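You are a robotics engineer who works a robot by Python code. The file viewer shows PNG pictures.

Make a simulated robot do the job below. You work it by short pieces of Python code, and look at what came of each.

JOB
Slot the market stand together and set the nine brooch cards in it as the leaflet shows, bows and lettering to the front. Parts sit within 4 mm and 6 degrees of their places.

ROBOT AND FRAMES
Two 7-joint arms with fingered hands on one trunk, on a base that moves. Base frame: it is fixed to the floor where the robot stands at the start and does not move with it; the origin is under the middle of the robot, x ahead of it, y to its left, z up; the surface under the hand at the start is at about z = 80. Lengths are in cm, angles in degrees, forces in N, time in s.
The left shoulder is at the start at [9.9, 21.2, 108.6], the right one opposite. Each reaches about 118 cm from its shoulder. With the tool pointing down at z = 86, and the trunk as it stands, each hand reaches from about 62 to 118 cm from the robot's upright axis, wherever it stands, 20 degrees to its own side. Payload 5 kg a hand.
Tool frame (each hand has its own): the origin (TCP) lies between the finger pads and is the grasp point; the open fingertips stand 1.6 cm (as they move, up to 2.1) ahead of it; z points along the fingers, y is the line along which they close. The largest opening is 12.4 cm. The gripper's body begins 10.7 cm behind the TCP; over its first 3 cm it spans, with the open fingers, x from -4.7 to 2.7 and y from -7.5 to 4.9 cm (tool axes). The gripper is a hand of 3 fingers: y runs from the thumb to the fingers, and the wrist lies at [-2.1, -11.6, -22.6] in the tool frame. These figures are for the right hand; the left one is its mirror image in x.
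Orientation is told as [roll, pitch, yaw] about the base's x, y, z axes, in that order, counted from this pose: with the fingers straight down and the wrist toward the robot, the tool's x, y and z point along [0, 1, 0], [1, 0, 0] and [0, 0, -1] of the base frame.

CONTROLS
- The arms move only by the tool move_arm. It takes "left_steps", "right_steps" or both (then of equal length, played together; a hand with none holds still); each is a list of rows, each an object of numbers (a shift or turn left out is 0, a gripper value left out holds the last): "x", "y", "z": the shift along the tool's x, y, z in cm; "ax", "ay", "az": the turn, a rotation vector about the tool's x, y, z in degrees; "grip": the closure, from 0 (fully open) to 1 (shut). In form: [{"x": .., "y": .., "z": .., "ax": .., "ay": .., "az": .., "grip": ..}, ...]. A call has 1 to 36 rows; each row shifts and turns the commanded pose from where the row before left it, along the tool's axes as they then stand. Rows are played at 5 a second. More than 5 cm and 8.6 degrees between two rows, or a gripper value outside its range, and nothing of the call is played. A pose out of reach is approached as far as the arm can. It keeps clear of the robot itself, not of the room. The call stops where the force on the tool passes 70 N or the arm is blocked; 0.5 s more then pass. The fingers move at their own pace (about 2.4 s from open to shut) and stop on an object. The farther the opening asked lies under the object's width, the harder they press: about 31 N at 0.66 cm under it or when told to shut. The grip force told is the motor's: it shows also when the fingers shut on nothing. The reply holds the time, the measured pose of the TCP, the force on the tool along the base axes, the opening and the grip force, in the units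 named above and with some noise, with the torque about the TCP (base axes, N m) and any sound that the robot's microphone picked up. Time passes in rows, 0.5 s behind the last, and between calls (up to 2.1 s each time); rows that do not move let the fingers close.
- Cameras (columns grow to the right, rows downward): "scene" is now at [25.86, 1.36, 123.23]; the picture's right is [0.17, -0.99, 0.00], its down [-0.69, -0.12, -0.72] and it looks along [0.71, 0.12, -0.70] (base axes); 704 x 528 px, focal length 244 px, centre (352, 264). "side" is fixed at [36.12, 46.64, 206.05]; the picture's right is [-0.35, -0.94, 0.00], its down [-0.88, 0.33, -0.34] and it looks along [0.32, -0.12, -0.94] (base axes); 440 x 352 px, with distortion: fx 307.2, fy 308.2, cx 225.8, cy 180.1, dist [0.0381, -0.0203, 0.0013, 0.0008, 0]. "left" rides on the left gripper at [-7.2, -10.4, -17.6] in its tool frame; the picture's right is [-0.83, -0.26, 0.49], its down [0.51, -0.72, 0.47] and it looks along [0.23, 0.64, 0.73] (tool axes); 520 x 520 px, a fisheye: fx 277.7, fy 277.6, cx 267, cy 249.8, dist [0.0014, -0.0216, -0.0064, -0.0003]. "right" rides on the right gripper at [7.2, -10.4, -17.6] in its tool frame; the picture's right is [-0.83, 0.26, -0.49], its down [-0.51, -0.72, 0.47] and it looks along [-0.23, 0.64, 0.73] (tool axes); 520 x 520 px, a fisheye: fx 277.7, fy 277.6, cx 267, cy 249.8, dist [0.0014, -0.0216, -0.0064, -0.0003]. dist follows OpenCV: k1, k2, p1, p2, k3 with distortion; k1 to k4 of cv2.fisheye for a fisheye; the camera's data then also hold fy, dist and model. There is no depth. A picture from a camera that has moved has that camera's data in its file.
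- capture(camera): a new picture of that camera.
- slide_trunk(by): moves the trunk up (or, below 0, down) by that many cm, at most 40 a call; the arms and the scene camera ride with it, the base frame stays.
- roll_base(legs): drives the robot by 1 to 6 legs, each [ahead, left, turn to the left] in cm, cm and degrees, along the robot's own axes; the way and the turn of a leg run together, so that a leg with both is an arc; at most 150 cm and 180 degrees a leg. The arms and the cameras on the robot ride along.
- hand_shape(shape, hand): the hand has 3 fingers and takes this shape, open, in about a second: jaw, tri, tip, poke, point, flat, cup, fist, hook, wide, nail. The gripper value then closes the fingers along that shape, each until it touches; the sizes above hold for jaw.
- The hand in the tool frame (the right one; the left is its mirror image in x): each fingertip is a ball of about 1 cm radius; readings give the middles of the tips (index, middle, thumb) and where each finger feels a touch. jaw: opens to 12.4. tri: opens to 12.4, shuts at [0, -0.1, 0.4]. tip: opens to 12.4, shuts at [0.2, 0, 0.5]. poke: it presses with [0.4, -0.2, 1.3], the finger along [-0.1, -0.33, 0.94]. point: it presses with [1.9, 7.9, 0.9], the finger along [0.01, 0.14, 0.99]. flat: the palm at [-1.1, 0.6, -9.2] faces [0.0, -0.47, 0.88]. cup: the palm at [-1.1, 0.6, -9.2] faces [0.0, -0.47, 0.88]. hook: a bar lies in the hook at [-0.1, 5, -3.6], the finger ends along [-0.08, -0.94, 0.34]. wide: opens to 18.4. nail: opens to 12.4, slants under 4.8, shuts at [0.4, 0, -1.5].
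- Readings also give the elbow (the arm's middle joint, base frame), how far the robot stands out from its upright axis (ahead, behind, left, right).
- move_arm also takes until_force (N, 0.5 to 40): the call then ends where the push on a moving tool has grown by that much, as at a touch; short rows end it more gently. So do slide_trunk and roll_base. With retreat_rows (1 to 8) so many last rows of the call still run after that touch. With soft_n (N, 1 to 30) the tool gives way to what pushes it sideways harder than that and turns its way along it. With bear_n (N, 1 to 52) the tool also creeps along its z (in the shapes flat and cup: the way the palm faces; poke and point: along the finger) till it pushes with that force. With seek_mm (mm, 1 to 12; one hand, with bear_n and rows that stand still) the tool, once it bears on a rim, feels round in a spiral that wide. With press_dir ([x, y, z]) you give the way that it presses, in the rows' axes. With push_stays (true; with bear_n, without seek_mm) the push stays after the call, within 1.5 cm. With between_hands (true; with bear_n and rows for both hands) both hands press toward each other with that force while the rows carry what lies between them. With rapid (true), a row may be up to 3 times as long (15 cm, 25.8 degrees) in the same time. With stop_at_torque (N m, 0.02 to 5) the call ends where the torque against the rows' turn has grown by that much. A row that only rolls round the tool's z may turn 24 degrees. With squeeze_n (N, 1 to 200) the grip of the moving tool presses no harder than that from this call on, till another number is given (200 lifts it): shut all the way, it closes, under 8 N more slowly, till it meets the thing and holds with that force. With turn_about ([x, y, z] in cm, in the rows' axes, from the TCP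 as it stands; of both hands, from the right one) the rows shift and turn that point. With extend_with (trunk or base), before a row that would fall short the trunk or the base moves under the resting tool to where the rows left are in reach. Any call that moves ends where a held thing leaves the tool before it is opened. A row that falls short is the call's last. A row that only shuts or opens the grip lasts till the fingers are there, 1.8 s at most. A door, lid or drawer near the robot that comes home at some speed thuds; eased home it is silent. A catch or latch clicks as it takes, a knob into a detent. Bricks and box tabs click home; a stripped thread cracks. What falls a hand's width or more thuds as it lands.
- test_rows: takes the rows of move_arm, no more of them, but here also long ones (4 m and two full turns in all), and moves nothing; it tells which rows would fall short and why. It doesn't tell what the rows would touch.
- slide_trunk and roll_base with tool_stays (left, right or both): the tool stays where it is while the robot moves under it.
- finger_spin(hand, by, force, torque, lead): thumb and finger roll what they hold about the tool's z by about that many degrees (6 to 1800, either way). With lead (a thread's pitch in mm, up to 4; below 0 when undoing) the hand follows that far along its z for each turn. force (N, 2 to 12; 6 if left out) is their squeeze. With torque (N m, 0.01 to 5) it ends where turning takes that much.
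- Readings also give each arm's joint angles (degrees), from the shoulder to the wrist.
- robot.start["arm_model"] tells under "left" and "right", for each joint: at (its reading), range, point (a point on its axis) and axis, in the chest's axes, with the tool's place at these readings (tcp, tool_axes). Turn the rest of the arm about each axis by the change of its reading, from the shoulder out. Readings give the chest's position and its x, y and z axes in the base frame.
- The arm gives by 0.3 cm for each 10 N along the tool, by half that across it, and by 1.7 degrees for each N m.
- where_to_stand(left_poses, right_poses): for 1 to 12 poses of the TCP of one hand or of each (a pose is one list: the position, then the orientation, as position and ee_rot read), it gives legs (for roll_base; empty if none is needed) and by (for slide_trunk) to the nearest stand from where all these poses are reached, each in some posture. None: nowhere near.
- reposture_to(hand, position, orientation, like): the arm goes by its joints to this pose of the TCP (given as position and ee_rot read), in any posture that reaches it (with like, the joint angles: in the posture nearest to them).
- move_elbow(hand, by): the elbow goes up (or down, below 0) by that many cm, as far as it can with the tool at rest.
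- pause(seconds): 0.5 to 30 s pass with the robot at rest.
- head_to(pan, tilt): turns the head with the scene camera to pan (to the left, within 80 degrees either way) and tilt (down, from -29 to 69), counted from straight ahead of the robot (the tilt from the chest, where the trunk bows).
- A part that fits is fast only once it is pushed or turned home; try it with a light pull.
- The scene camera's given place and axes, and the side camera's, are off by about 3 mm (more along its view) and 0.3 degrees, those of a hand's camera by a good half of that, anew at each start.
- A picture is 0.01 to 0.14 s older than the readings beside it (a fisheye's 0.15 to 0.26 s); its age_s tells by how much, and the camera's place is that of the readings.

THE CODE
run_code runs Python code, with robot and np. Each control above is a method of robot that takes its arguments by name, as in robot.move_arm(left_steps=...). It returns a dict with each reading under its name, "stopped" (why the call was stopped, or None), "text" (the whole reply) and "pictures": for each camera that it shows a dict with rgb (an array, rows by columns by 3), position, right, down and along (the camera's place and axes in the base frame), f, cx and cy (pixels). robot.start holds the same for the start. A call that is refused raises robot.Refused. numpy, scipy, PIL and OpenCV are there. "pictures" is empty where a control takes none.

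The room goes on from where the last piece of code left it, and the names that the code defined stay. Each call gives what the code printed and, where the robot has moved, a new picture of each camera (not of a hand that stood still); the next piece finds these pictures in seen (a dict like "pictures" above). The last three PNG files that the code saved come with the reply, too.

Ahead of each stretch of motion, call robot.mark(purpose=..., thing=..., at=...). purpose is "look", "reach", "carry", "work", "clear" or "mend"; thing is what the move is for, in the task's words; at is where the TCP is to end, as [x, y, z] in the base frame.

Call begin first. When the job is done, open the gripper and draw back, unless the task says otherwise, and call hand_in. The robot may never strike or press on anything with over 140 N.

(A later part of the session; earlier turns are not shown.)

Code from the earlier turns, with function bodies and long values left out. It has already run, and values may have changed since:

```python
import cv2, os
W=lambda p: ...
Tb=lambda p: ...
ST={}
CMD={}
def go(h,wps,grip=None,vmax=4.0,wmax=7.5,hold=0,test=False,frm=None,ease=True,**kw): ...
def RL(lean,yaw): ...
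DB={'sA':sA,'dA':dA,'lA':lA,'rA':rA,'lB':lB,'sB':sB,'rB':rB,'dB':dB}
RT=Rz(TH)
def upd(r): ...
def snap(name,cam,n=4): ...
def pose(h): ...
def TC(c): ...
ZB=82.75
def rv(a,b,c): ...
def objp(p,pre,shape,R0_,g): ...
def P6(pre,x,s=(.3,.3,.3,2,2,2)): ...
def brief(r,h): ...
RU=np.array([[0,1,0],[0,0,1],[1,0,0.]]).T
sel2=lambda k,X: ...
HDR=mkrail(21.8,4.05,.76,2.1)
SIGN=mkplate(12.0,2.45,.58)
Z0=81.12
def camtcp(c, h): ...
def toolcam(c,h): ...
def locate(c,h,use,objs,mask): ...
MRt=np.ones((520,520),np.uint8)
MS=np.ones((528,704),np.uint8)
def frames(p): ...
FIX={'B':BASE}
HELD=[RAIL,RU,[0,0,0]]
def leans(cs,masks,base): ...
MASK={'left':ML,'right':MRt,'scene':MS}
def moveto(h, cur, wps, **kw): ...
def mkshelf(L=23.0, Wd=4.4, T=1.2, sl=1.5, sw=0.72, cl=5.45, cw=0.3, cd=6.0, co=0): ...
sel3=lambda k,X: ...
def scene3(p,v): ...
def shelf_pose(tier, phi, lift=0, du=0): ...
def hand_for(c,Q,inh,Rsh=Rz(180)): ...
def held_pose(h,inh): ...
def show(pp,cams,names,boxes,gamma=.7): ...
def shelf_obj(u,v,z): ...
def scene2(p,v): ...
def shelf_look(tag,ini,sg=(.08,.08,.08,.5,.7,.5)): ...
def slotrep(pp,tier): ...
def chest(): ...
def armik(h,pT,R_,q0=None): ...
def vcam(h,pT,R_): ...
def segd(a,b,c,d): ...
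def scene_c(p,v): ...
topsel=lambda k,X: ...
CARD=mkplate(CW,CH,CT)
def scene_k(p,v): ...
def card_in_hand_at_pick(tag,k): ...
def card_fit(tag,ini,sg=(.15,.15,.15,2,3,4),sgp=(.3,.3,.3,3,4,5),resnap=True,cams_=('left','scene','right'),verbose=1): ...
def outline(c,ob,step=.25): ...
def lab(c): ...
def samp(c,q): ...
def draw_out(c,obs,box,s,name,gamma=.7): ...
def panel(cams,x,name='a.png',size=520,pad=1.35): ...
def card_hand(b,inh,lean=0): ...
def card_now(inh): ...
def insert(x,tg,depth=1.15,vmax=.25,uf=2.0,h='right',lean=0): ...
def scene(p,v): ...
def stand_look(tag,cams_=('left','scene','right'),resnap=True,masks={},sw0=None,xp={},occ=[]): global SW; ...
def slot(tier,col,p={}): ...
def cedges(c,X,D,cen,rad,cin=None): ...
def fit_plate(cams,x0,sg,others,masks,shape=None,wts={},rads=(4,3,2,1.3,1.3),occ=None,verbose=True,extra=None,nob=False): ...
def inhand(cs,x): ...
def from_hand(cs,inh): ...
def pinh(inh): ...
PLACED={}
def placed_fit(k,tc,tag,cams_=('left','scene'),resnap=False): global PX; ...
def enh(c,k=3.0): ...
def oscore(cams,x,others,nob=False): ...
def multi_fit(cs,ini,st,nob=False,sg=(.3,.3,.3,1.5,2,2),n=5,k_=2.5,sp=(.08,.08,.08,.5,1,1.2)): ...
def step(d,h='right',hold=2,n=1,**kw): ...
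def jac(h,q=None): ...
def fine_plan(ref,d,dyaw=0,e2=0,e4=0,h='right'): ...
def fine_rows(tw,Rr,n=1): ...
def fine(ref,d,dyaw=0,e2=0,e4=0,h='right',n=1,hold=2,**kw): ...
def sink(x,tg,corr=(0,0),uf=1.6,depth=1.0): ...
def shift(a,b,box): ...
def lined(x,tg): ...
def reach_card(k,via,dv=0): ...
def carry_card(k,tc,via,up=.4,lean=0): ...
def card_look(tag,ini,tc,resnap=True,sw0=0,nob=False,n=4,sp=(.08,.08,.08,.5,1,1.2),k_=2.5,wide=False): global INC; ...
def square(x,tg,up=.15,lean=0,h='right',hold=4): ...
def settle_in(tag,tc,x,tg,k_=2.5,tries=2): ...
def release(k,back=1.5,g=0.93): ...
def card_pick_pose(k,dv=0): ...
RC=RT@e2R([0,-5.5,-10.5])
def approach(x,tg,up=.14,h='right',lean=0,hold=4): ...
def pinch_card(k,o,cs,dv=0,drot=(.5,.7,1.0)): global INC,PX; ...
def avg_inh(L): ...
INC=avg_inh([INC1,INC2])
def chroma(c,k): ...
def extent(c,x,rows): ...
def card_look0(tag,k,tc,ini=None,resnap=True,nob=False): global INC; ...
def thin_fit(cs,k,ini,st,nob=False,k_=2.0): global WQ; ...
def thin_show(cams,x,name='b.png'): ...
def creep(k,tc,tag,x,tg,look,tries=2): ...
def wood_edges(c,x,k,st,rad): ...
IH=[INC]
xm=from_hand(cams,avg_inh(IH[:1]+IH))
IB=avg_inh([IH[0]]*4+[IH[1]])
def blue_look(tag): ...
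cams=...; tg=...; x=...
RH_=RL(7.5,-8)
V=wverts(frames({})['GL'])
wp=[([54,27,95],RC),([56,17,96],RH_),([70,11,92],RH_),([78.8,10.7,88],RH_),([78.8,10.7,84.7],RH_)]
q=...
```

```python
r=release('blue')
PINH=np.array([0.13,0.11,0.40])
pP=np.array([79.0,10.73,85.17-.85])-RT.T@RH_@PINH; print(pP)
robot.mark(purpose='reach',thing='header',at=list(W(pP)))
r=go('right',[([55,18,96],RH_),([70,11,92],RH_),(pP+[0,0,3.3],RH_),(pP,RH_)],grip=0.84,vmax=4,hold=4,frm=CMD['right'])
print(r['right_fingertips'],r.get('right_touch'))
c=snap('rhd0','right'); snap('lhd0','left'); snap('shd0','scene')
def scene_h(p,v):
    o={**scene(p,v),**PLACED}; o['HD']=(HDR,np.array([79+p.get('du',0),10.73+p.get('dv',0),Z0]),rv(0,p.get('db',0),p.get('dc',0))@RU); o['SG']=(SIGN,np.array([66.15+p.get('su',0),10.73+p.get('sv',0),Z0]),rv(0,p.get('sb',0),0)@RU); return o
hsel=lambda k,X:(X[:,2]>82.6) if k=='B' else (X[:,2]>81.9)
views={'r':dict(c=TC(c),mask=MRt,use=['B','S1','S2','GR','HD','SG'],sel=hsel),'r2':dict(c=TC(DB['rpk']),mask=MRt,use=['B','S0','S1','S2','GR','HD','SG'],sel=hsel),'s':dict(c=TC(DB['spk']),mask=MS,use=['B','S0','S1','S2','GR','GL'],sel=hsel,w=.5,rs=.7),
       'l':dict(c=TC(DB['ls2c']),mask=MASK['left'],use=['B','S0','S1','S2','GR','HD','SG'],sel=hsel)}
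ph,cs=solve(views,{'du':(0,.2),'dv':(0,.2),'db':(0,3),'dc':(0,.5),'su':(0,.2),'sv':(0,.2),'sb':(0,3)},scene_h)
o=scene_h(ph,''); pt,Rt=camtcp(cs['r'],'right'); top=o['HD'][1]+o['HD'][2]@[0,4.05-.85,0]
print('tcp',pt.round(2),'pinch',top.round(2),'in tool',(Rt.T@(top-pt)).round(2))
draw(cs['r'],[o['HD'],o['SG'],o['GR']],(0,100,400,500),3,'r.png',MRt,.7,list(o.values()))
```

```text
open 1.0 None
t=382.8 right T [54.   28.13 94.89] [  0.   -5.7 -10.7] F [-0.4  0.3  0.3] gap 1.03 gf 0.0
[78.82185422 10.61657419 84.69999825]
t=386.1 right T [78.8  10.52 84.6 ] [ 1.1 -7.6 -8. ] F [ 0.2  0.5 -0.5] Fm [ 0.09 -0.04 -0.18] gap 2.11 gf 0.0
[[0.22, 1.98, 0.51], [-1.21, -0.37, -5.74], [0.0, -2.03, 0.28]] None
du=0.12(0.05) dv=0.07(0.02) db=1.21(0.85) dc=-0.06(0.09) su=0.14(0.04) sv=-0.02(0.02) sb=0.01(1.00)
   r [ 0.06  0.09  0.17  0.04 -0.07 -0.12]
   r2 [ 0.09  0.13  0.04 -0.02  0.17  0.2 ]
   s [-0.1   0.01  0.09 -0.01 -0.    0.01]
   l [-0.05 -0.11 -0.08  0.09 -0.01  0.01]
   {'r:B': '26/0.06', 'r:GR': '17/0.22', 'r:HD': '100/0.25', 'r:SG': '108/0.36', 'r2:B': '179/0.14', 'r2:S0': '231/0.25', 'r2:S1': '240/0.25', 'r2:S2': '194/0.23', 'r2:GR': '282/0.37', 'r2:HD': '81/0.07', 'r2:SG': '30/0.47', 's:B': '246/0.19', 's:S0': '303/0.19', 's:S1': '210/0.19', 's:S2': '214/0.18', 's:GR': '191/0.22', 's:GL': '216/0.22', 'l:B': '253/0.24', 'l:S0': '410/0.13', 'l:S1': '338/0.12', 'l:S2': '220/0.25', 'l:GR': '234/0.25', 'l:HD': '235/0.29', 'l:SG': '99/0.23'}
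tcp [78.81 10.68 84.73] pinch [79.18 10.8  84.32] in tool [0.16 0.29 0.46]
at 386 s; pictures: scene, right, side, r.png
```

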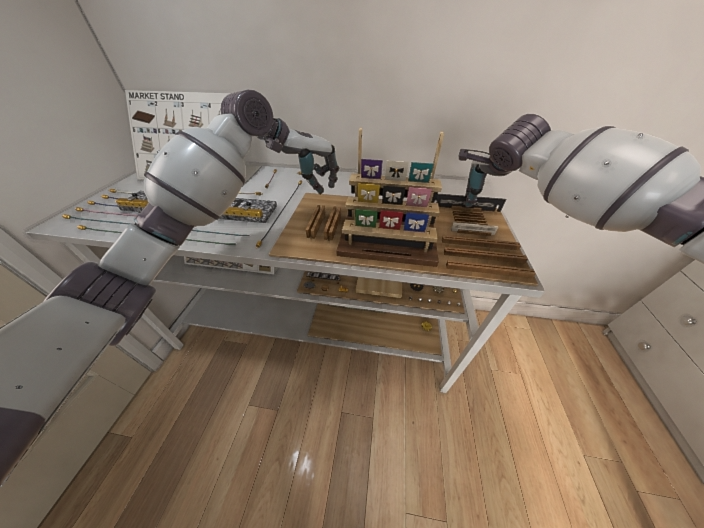

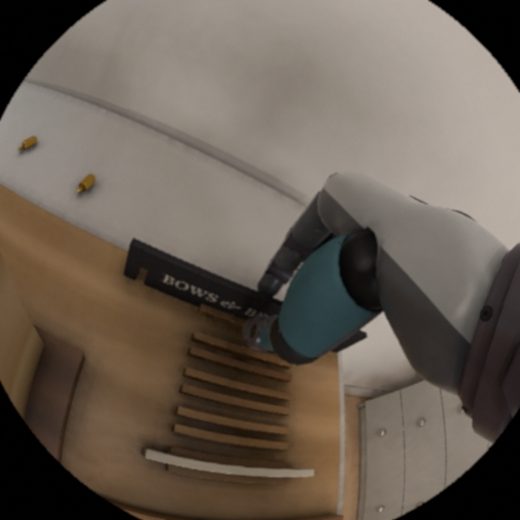

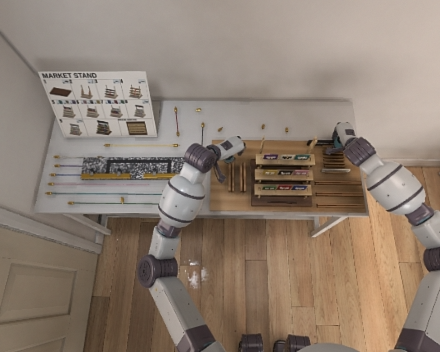

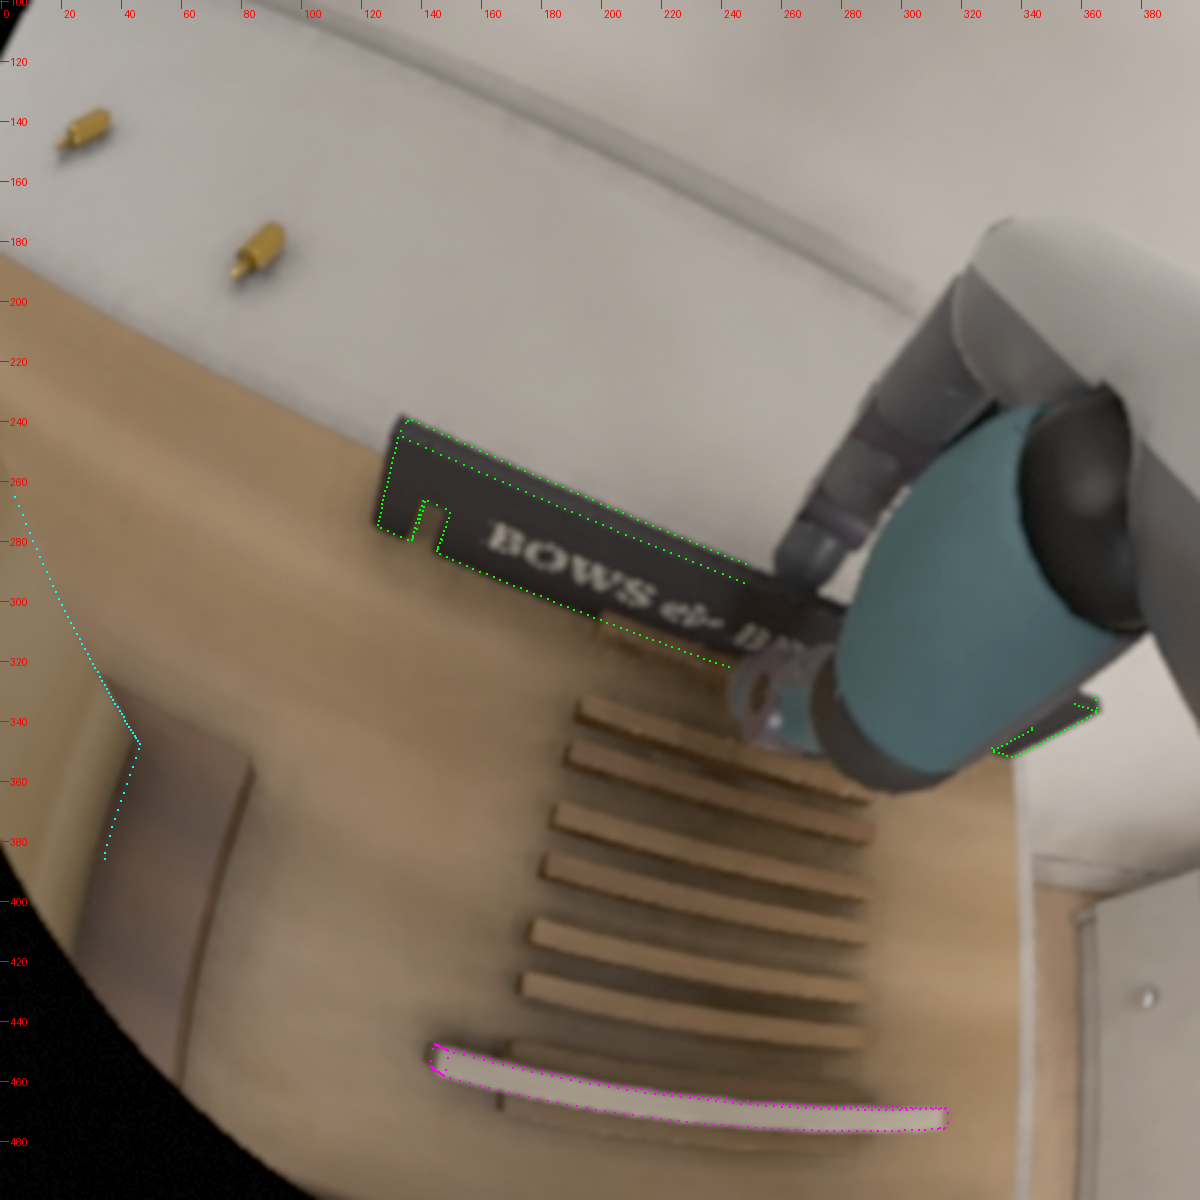

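```python
SGP=np.array([66.15+ph['su'],10.73+ph['sv'],Z0])
r=upd(robot.move_arm(right_steps=[{'y':0.17},{'grip':1.0},{'x':0.},{'x':0.}],squeeze_n=12)); brief(r,'right'); print(r['right_fingertips'])
HELD[:]=[HDR,RU,[0,0,0]]
Ro=Rt.T@RU; INHD=(Rt.T@(o['HD'][1]-pt)-[0,.17,0],Ro); print(pinh(INHD))
TH_=np.array([69.275,34.39,105.4])
pH,RH=card_hand(TH_+[0,0,.8],INHD); p,R0_=pose('right'); p=Tb(p)
robot.mark(purpose='carry',thing='header',at=list(W(pH-[0,0,4.95])))
r=go('right',[(p+[0,0,2],R0_)],vmax=1.5,ease=False,frm=(W(p),R0_))
r=go('right',[(p+[0,0,14],R0_),([76.5,17,108.5],RH),([72,30,111.6],RH),(pH+[0,0,1.0],RH),(pH,RH)],vmax=3.5,hold=4,frm=CMD['right'])
for cm in('left','scene','right'): snap(cm[0]+'hd1',cm)
zoom(DB['lhd1'],(130,0,400,200),4,'a.png',gamma=.8); zoom(DB['shd1'],(335,85,475,185),8,'b.png',gamma=.8)
```

```text
t=388.4 right T [78.94 10.47 84.65] [ 1.1 -7.5 -8. ] F [-0.2 -0.5  0.2] Fm [ 0.43 -0.08  0.18] gap 0.27 gf 11.9
    {'right_touch': [[0.3, 0.16, 0.45], None, [0.13, -0.32, 0.45]]}
[[0.41, 0.88, 0.57], [-1.23, -0.47, -6.7], [-0.04, -1.13, 0.28]]
[ 0.09 -0.37  3.62] [ 1.1 -7.7 -8.2]
t=389.3 right T [79.01 10.63 86.69] [ 1.1 -7.6 -8. ] F [ 0.7 -0.8  0. ] gap 0.27 gf 11.8
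    {'right_touch': [[0.17, 0.16, 0.45], None, [0.09, -0.4, 0.35]]}
t=393.1 right T [ 69.22  34.16 109.74] [ 1.  -7.6 -8. ] F [-0.5  0.   0.2] Fm [ 0.27  0.08 -0.75] gap 0.17 gf 11.6
    {'right_touch': [[0.34, 0.19, 0.47], None, [0.23, -0.36, 0.43]]}
at 393 s; pictures: scene, right, side, a.png, b.png
```

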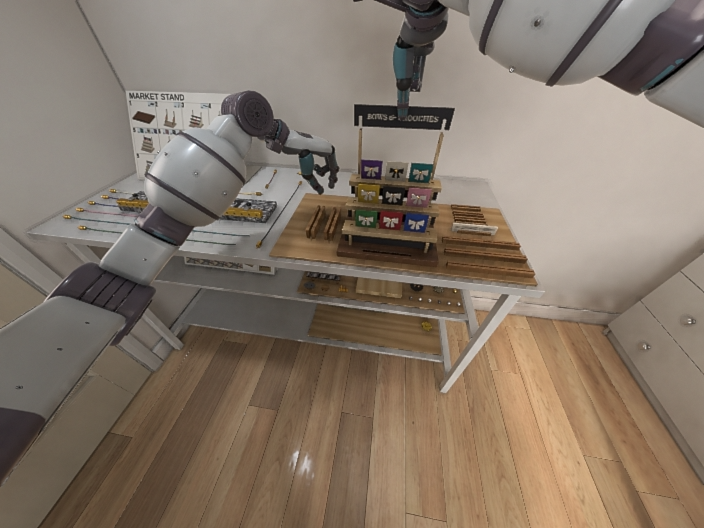

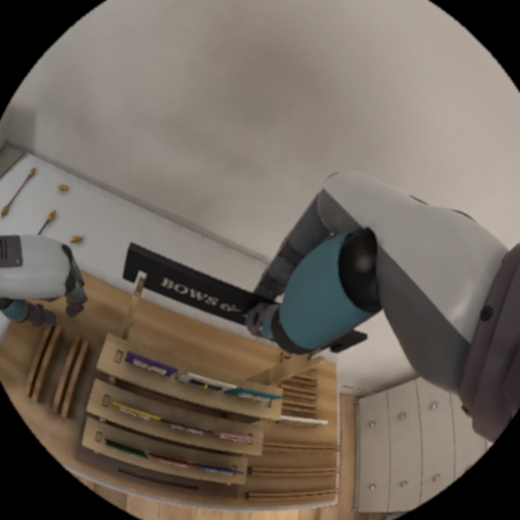

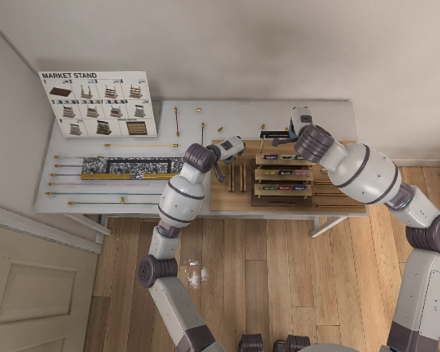

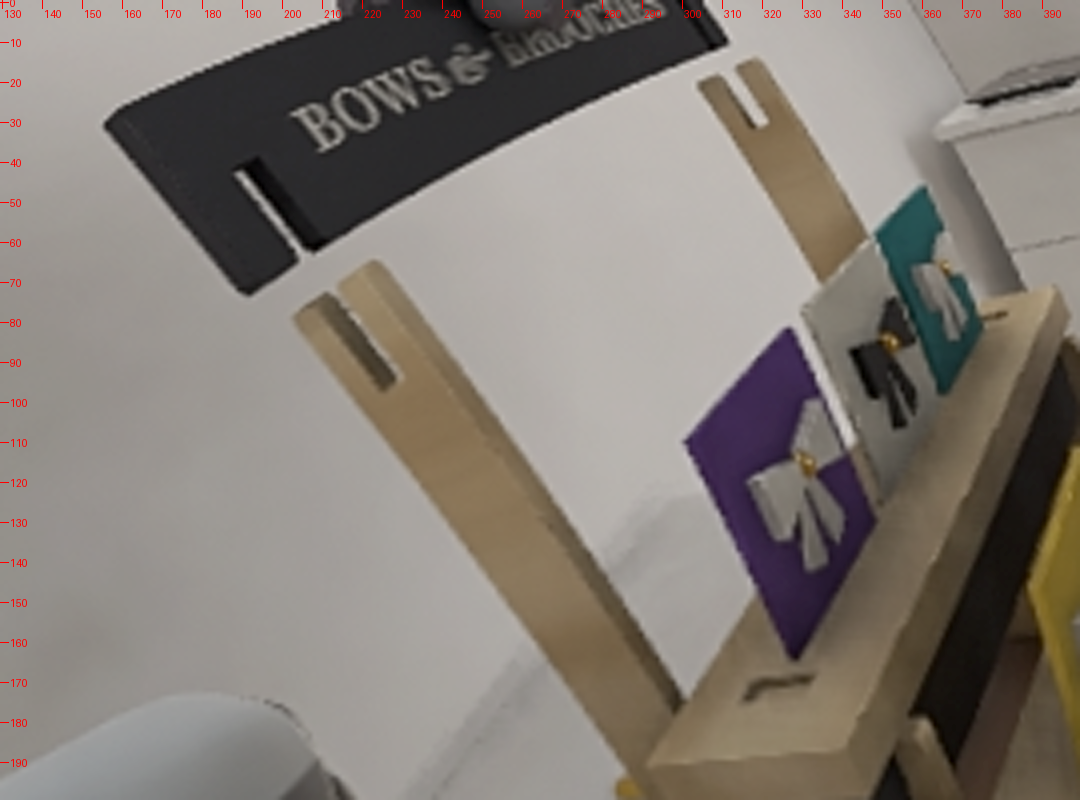

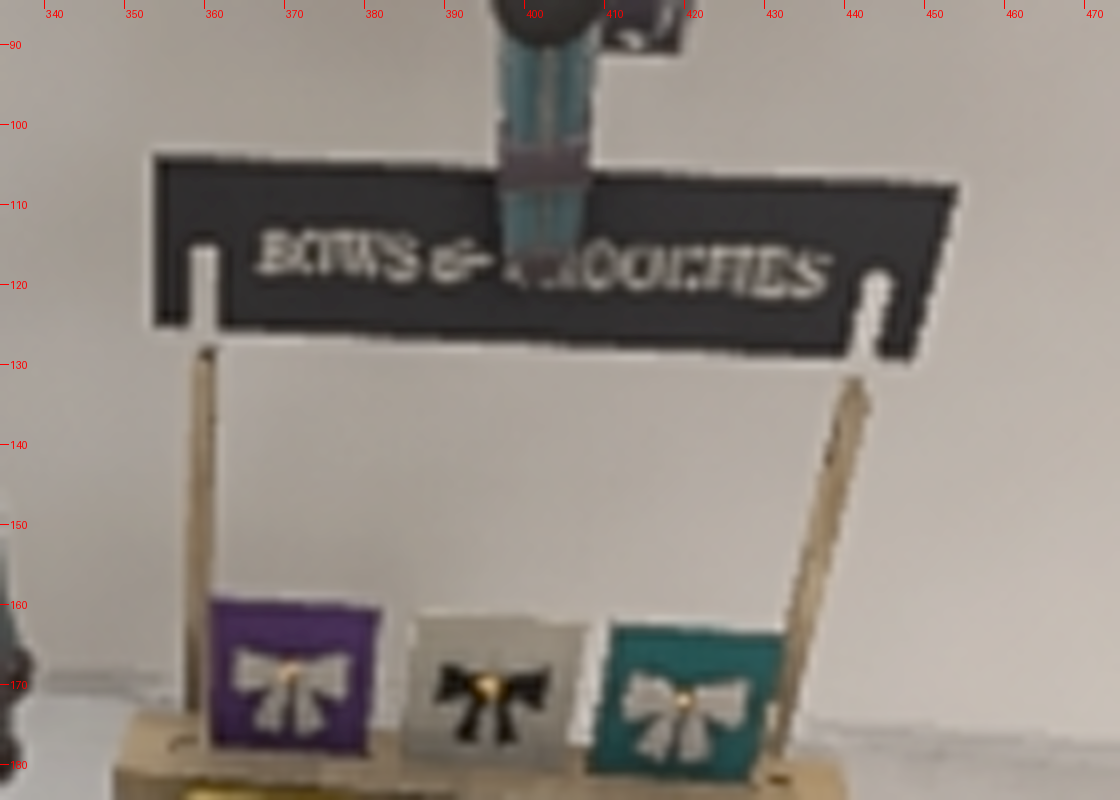

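```python
def silsel(c,ob,tol=.35):
    V=wverts(ob); n=len(V)//2; S=4; H,Wd=c['rgb'].shape[:2]; m=np.zeros((H*S,Wd*S),np.uint8)
    def dens(P): return np.concatenate([P[i]+np.linspace(0,1,12,endpoint=False)[:,None]*(P[(i+1)%len(P)]-P[i]) for i in range(len(P))])
    polys=[V[:n],V[n:]]+[V[[i,(i+1)%n,n+(i+1)%n,n+i]] for i in range(n)]
    for P in polys: cv2.fillPoly(m,[np.round(((proj(c,dens(P))+.5)*S-.5)*16).astype(np.int32)],1,shift=4)
    D=cv2.distanceTransform(m,cv2.DIST_L2,3)/S
    def f(X):
        q=np.clip(np.round((proj(c,X)+.5)*S-.5).astype(int),0,[Wd*S-1,H*S-1]); return D[q[:,1],q[:,0]]<tol+.25
    return f
def part_look(tag,ini,resnap=True,cams_=('left','scene','right'),sg=(.3,.3,.3,2,3,2),masks={},zmin=None,verbose=False,sil=True):
    occ=[(HELD[0],np.array(ini[:3]),rv(*ini[3:])@RU)]+list(PLACED.values())
    p1,cs=stand_look(tag,cams_=cams_,resnap=resnap,sw0=0,occ=occ,masks=masks)
    sc=lambda p,v:{**scene(p,v),**PLACED}
    x=np.array(ini,float); base={'sw':(p1['sw'],1.),'GLa':(0,.25),'GRa':(0,.25),'GLu':(.03,.03),'GRu':(.04,.03)}
    for rads in((4,3),(2,1.5)):
        views={}; ob=(HELD[0],x[:3],rv(*x[3:])@RU)
        for cm in cams_:
            f=silsel(cs[cm],ob) if sil else (lambda X:np.ones(len(X),bool))
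            views[cm]=dict(c=cs[cm],mask=masks.get(cm,MASK[cm]),use=[k for k in FIX if k[:2]!='RA']+['GL','GR','F'],sel=(lambda k,X,f=f:f(X) if k=='F' else sel2(k,X)),rs=.7 if cm=='scene' else 1,w=.6 if cm=='scene' else 1,sig=(.08,.1))
        pp,cs=solve(views,{**P6('h',x,sg),**base},sc,rads=rads,verbose=verbose and rads[0]==2); x=np.array([pp['h'+k] for k in 'uvzabc'])
    print('   fit',x.round(2),{k:float(round(pp[k],2)) for k in base},'tcp',camtcp(cs['right'],'right')[0].round(2),'in hand',pinh(inhand(cs,x)))
    return x,cs,pp
def hdrep(pp):
    o=scene(pp,''); F=o['F']; out=[]
    for s,k in((1,'GL'),(-1,'GR')):
        a=F[1]+F[2]@[s*9.5,0,0]; b=o[k][1]+o[k][2]@[69.275-53.14,105.4-ZB,0]; out.append(a-b); print('   ',k,'notch mouth minus post top',(a-b).round(2),' at notch top',(F[1]+F[2]@[s*9.5,2.1,0]-b).round(2))
    return out
ini=card_now(INHD); print(ini.round(2))
x,cams,pp=part_look('hd1',ini,resnap=False,verbose=True); d=hdrep(pp)
show(pp,cams,['F','GL','GR'],{'left':((140,0,340,130),6),'right':((110,230,380,390),5),'scene':((345,95,465,150),10)})
```

```text
[ 69.35  34.3  106.11  -0.07   0.1    0.17]
hu=69.25(0.02) hv=34.55(0.02) hz=106.47(0.02) ha=-0.15(0.13) hb=-0.72(0.20) hc=0.65(0.14) sw=-0.08(0.06) GLa=-0.02(0.05) GRa=-0.24(0.08) GLu=0.02(0.01) GRu=0.03(0.01)
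   left [ 0.   -0.    0.    0.    0.01  0.  ]
   scene [-0.04  0.01  0.03 -0.03 -0.    0.01]
   right [ 0.02  0.02 -0.   -0.04  0.03 -0.01]
   {'left:B': '260/0.13', 'left:S0': '329/0.13', 'left:S1': '337/0.24', 'left:S2': '331/0.12', 'left:GL': '323/0.24', 'left:GR': '175/0.16', 'left:F': '60/0.14', 'scene:B': '222/0.19', 'scene:S0': '306/0.20', 'scene:S1': '209/0.18', 'scene:S2': '214/0.18', 'scene:GL': '210/0.19', 'scene:GR': '197/0.23', 'scene:F': '221/0.23', 'right:B': '223/0.25', 'right:S0': '410/0.25', 'right:S1': '397/0.23', 'right:S2': '324/0.47', 'right:GL': '176/0.46', 'right:GR': '221/0.51', 'right:F': '110/0.09'}
   fit [ 69.25  34.55 106.47  -0.15  -0.72   0.65] {'sw': -0.08, 'GLa': -0.02, 'GRa': -0.24, 'GLu': 0.02, 'GRu': 0.03} tcp [ 69.37  34.32 109.76] in hand [ 0.17 -0.58  3.24] [ 0.8 -6.8 -8.6]
    GL notch mouth minus post top [-0.15  0.12  1.04]  at notch top [-0.17  0.12  3.14]
    GR notch mouth minus post top [0.05 0.03 1.09]  at notch top [0.02 0.03 3.19]
at 393 s; pictures: l.png, r.png, s.png
```

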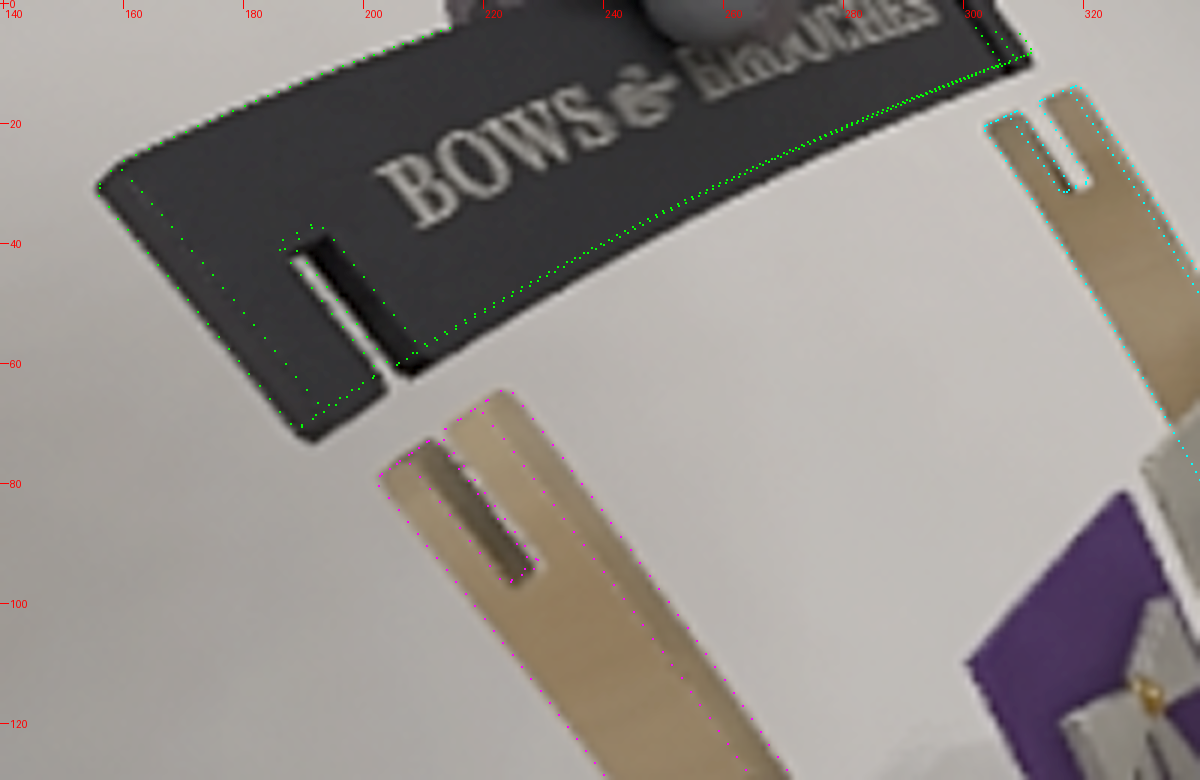

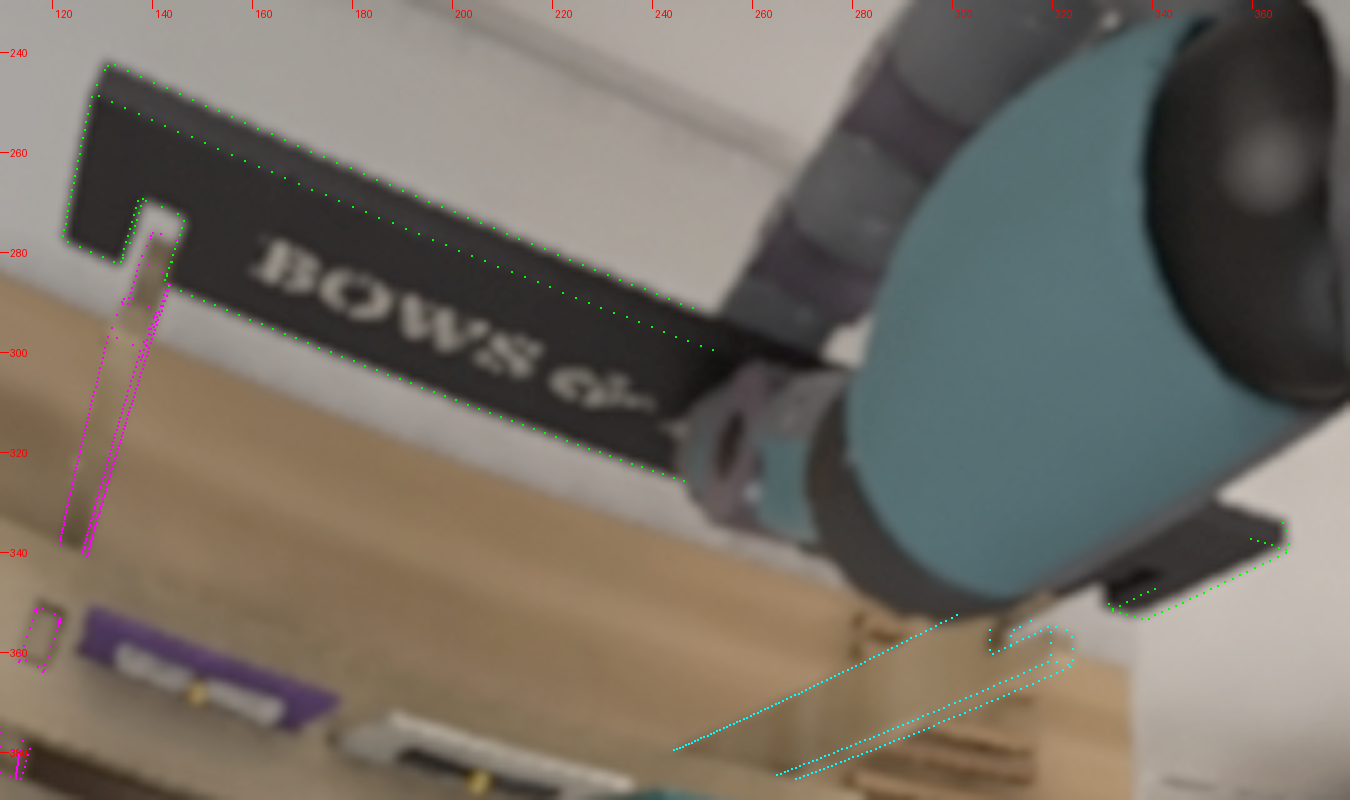

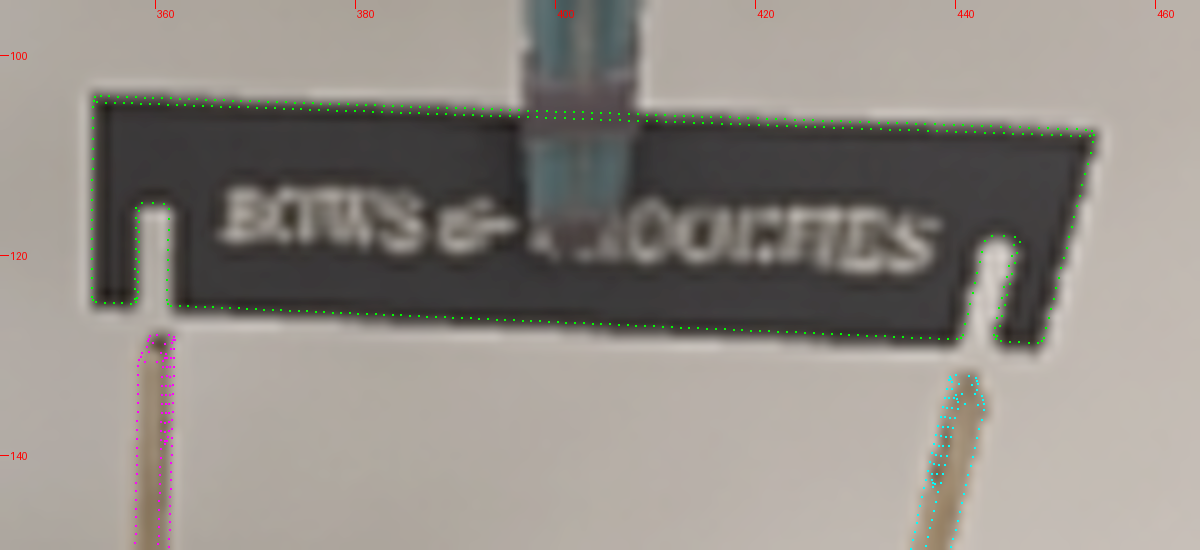

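```python
def mkhdr(L,H,w,d,s,t=.58): return Lazy([(-L/2,0),(-s-w/2,0),(-s-w/2,d),(-s+w/2,d),(-s+w/2,0),(s-w/2,0),(s-w/2,d),(s+w/2,d),(s+w/2,0),(L/2,0),(L/2,H),(-L/2,H)],t)
def sc_h(p,v):
    o={**scene(p,v),**PLACED}; o['F']=objp(p,'h',mkhdr(p['L'],p['H'],p['w'],p['d'],p['s'],p['t']),RU,[0,0,0]); return o
dims={'L':21.8,'H':4.25,'w':.76,'d':2.15,'s':9.5,'t':.58}; x=np.array([69.27,34.53,106.25,-.15,-.3,.4]); cs=dict(cams)
base={'sw':(-.08,1.),'GLa':(0,.25),'GRa':(0,.25),'GLu':(.03,.03),'GRu':(.04,.03)}
for rads in((3,2),(2,1.5)):
    views={}; ob=(mkhdr(*dims.values()),x[:3],rv(*x[3:])@RU)
    for cm in cs:
        f=silsel(cs[cm],ob); views[cm]=dict(c=cs[cm],mask=MASK[cm],use=[k for k in FIX if k[:2]!='RA']+['GL','GR','F'],sel=(lambda k,X,f=f:f(X) if k=='F' else sel2(k,X)),rs=.7 if cm=='scene' else 1,w=.6 if cm=='scene' else 1,sig=(.08,.1))
    pp,cs=solve(views,{**P6('h',x,(.3,.3,.3,2,3,2)),**base,**{k:(v,.03 if k in 'st' else .15) for k,v in dims.items()}},sc_h,rads=rads,verbose=rads[0]==2); x=np.array([pp['h'+k] for k in 'uvzabc']); dims={k:pp[k] for k in dims}
HDR2=mkhdr(*dims.values()); HELD[0]=HDR2; cams=cs; d=hdrep(pp); INHD=inhand(cams,x); print(pinh(INHD))
show(pp,cams,['F','GL','GR'],{'left':((140,0,340,130),6),'right':((110,230,380,390),5)})
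```

```text
hu=69.40(0.02) hv=34.54(0.02) hz=106.17(0.01) ha=-0.02(0.05) hb=-2.24(0.30) hc=0.96(0.08) sw=-0.08(0.06) GLa=-0.01(0.05) GRa=-0.24(0.08) GLu=0.02(0.01) GRu=0.03(0.01) L=21.86(0.04) H=4.34(0.01) w=0.75(0.02) d=2.25(0.05) s=9.48(0.02) t=0.53(0.02)
   left [ 0.   -0.    0.    0.    0.01  0.  ]
   scene [ 0.02  0.01  0.01 -0.01  0.01 -0.  ]
   right [-0.02 -0.    0.01 -0.01 -0.03 -0.  ]
   {'left:B': '260/0.14', 'left:S0': '329/0.13', 'left:S1': '336/0.13', 'left:S2': '331/0.13', 'left:GL': '322/0.24', 'left:GR': '175/0.23', 'left:F': '221/0.11', 'scene:B': '223/0.19', 'scene:S0': '304/0.21', 'scene:S1': '210/0.19', 'scene:S2': '213/0.19', 'scene:GL': '210/0.19', 'scene:GR': '196/0.22', 'scene:F': '236/0.18', 'right:B': '224/0.25', 'right:S0': '412/0.25', 'right:S1': '398/0.24', 'right:S2': '329/0.49', 'right:GL': '175/0.50', 'right:GR': '222/0.49', 'right:F': '139/0.12'}
    GL notch mouth minus post top [-0.05  0.12  0.76]  at notch top [-0.13  0.12  2.86]
    GR notch mouth minus post top [0.26 0.03 0.78]  at notch top [0.17 0.03 2.88]
[ 0.19 -0.46  3.56] [ 0.5 -5.3 -8.9]
at 393 s; pictures: l.png, r.png
```

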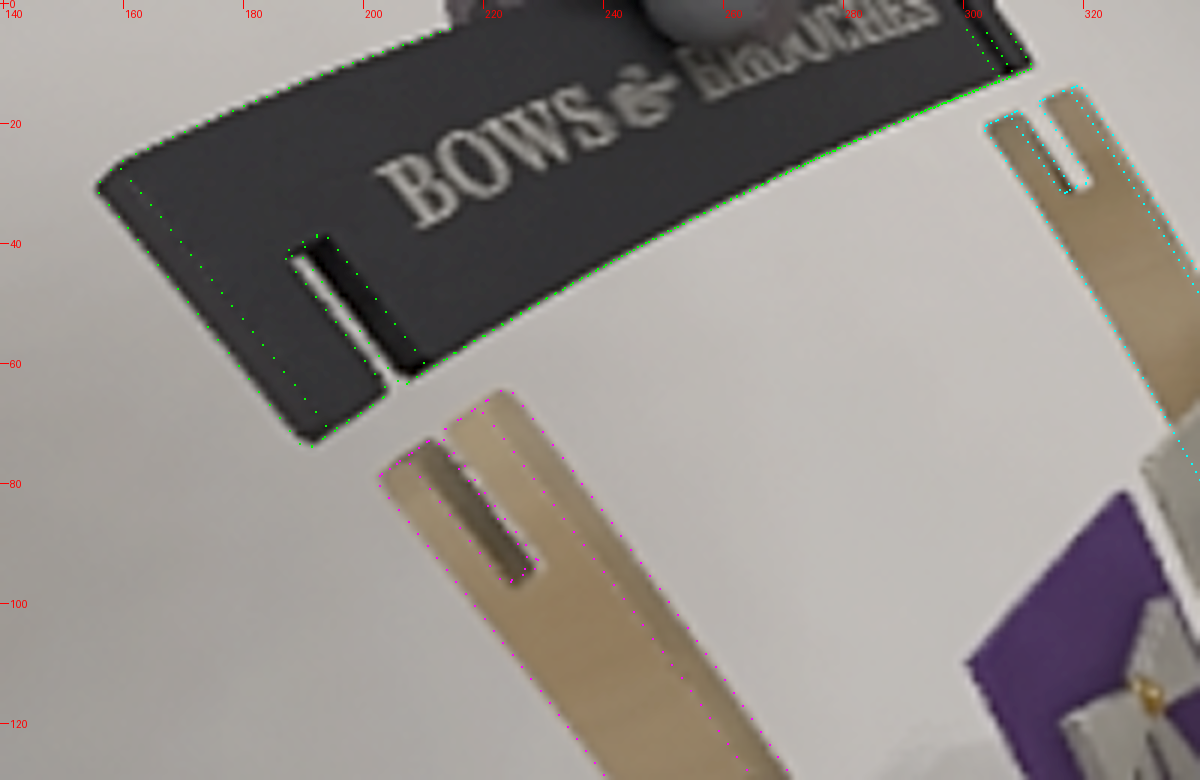

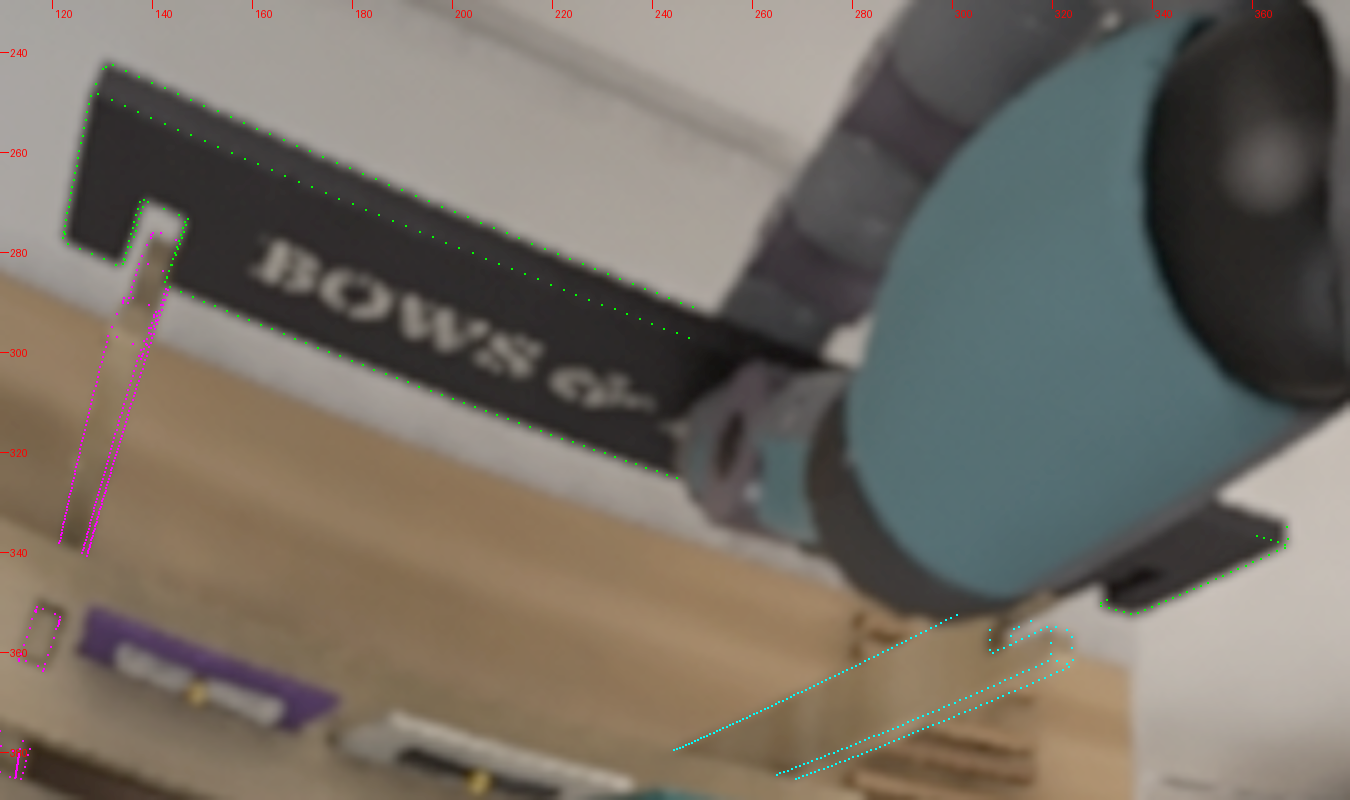

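```python
def hd_target(pp):
    o=scene(pp,''); return np.mean([o[k][1]+o[k][2]@[69.275-53.14,105.4-ZB,0] for k in('GL','GR')],0)
def hd_look(tag):
    global INHD
    x,cs,pp=part_look(tag,card_now(INHD)); d=hdrep(pp); INHD=inhand(cs,x); tg=hd_target(pp); print('   off',(x[:3]-tg).round(2))
    show(pp,cs,['F','GL','GR'],{'left':((140,0,340,150),6),'right':((110,230,380,390),5),'scene':((345,95,465,160),10)}); return x,cs,pp,tg
tg=hd_target(pp); print(tg)
r=approach(x,tg,up=.25)
x,cams,pp,tg=hd_look('hd2')
```

```text
[ 69.3010468   34.47374103 105.39980445]
   step [ 0.03 -0.07 -0.27] 4
t=395.0 right T [ 69.35  34.25 109.35] [ 0.9 -5.4 -9. ] F [-1.1 -0.2 -0.4] Fm [ 0.12  0.07 -0.32] gap 0.17 gf 12.2
    {'right_touch': [[0.28, 0.19, 0.56], None, [0.19, -0.44, 0.4]]}
   fit [ 69.39  34.54 105.66   0.17  -0.2   -0.23] {'sw': -0.05, 'GLa': -0.03, 'GRa': -0.23, 'GLu': 0.02, 'GRu': 0.04} tcp [ 69.48  34.29 109.24] in hand [ 0.19 -0.47  3.55] [ 0.5 -5.2 -8.7]
    GL notch mouth minus post top [0.13 0.12 0.29]  at notch top [0.12 0.11 2.39]
    GR notch mouth minus post top [0.03 0.04 0.23]  at notch top [0.03 0.03 2.33]
   off [0.08 0.08 0.26]
at 395 s; pictures: scene, right, side, l.png, r.png, s.png
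```

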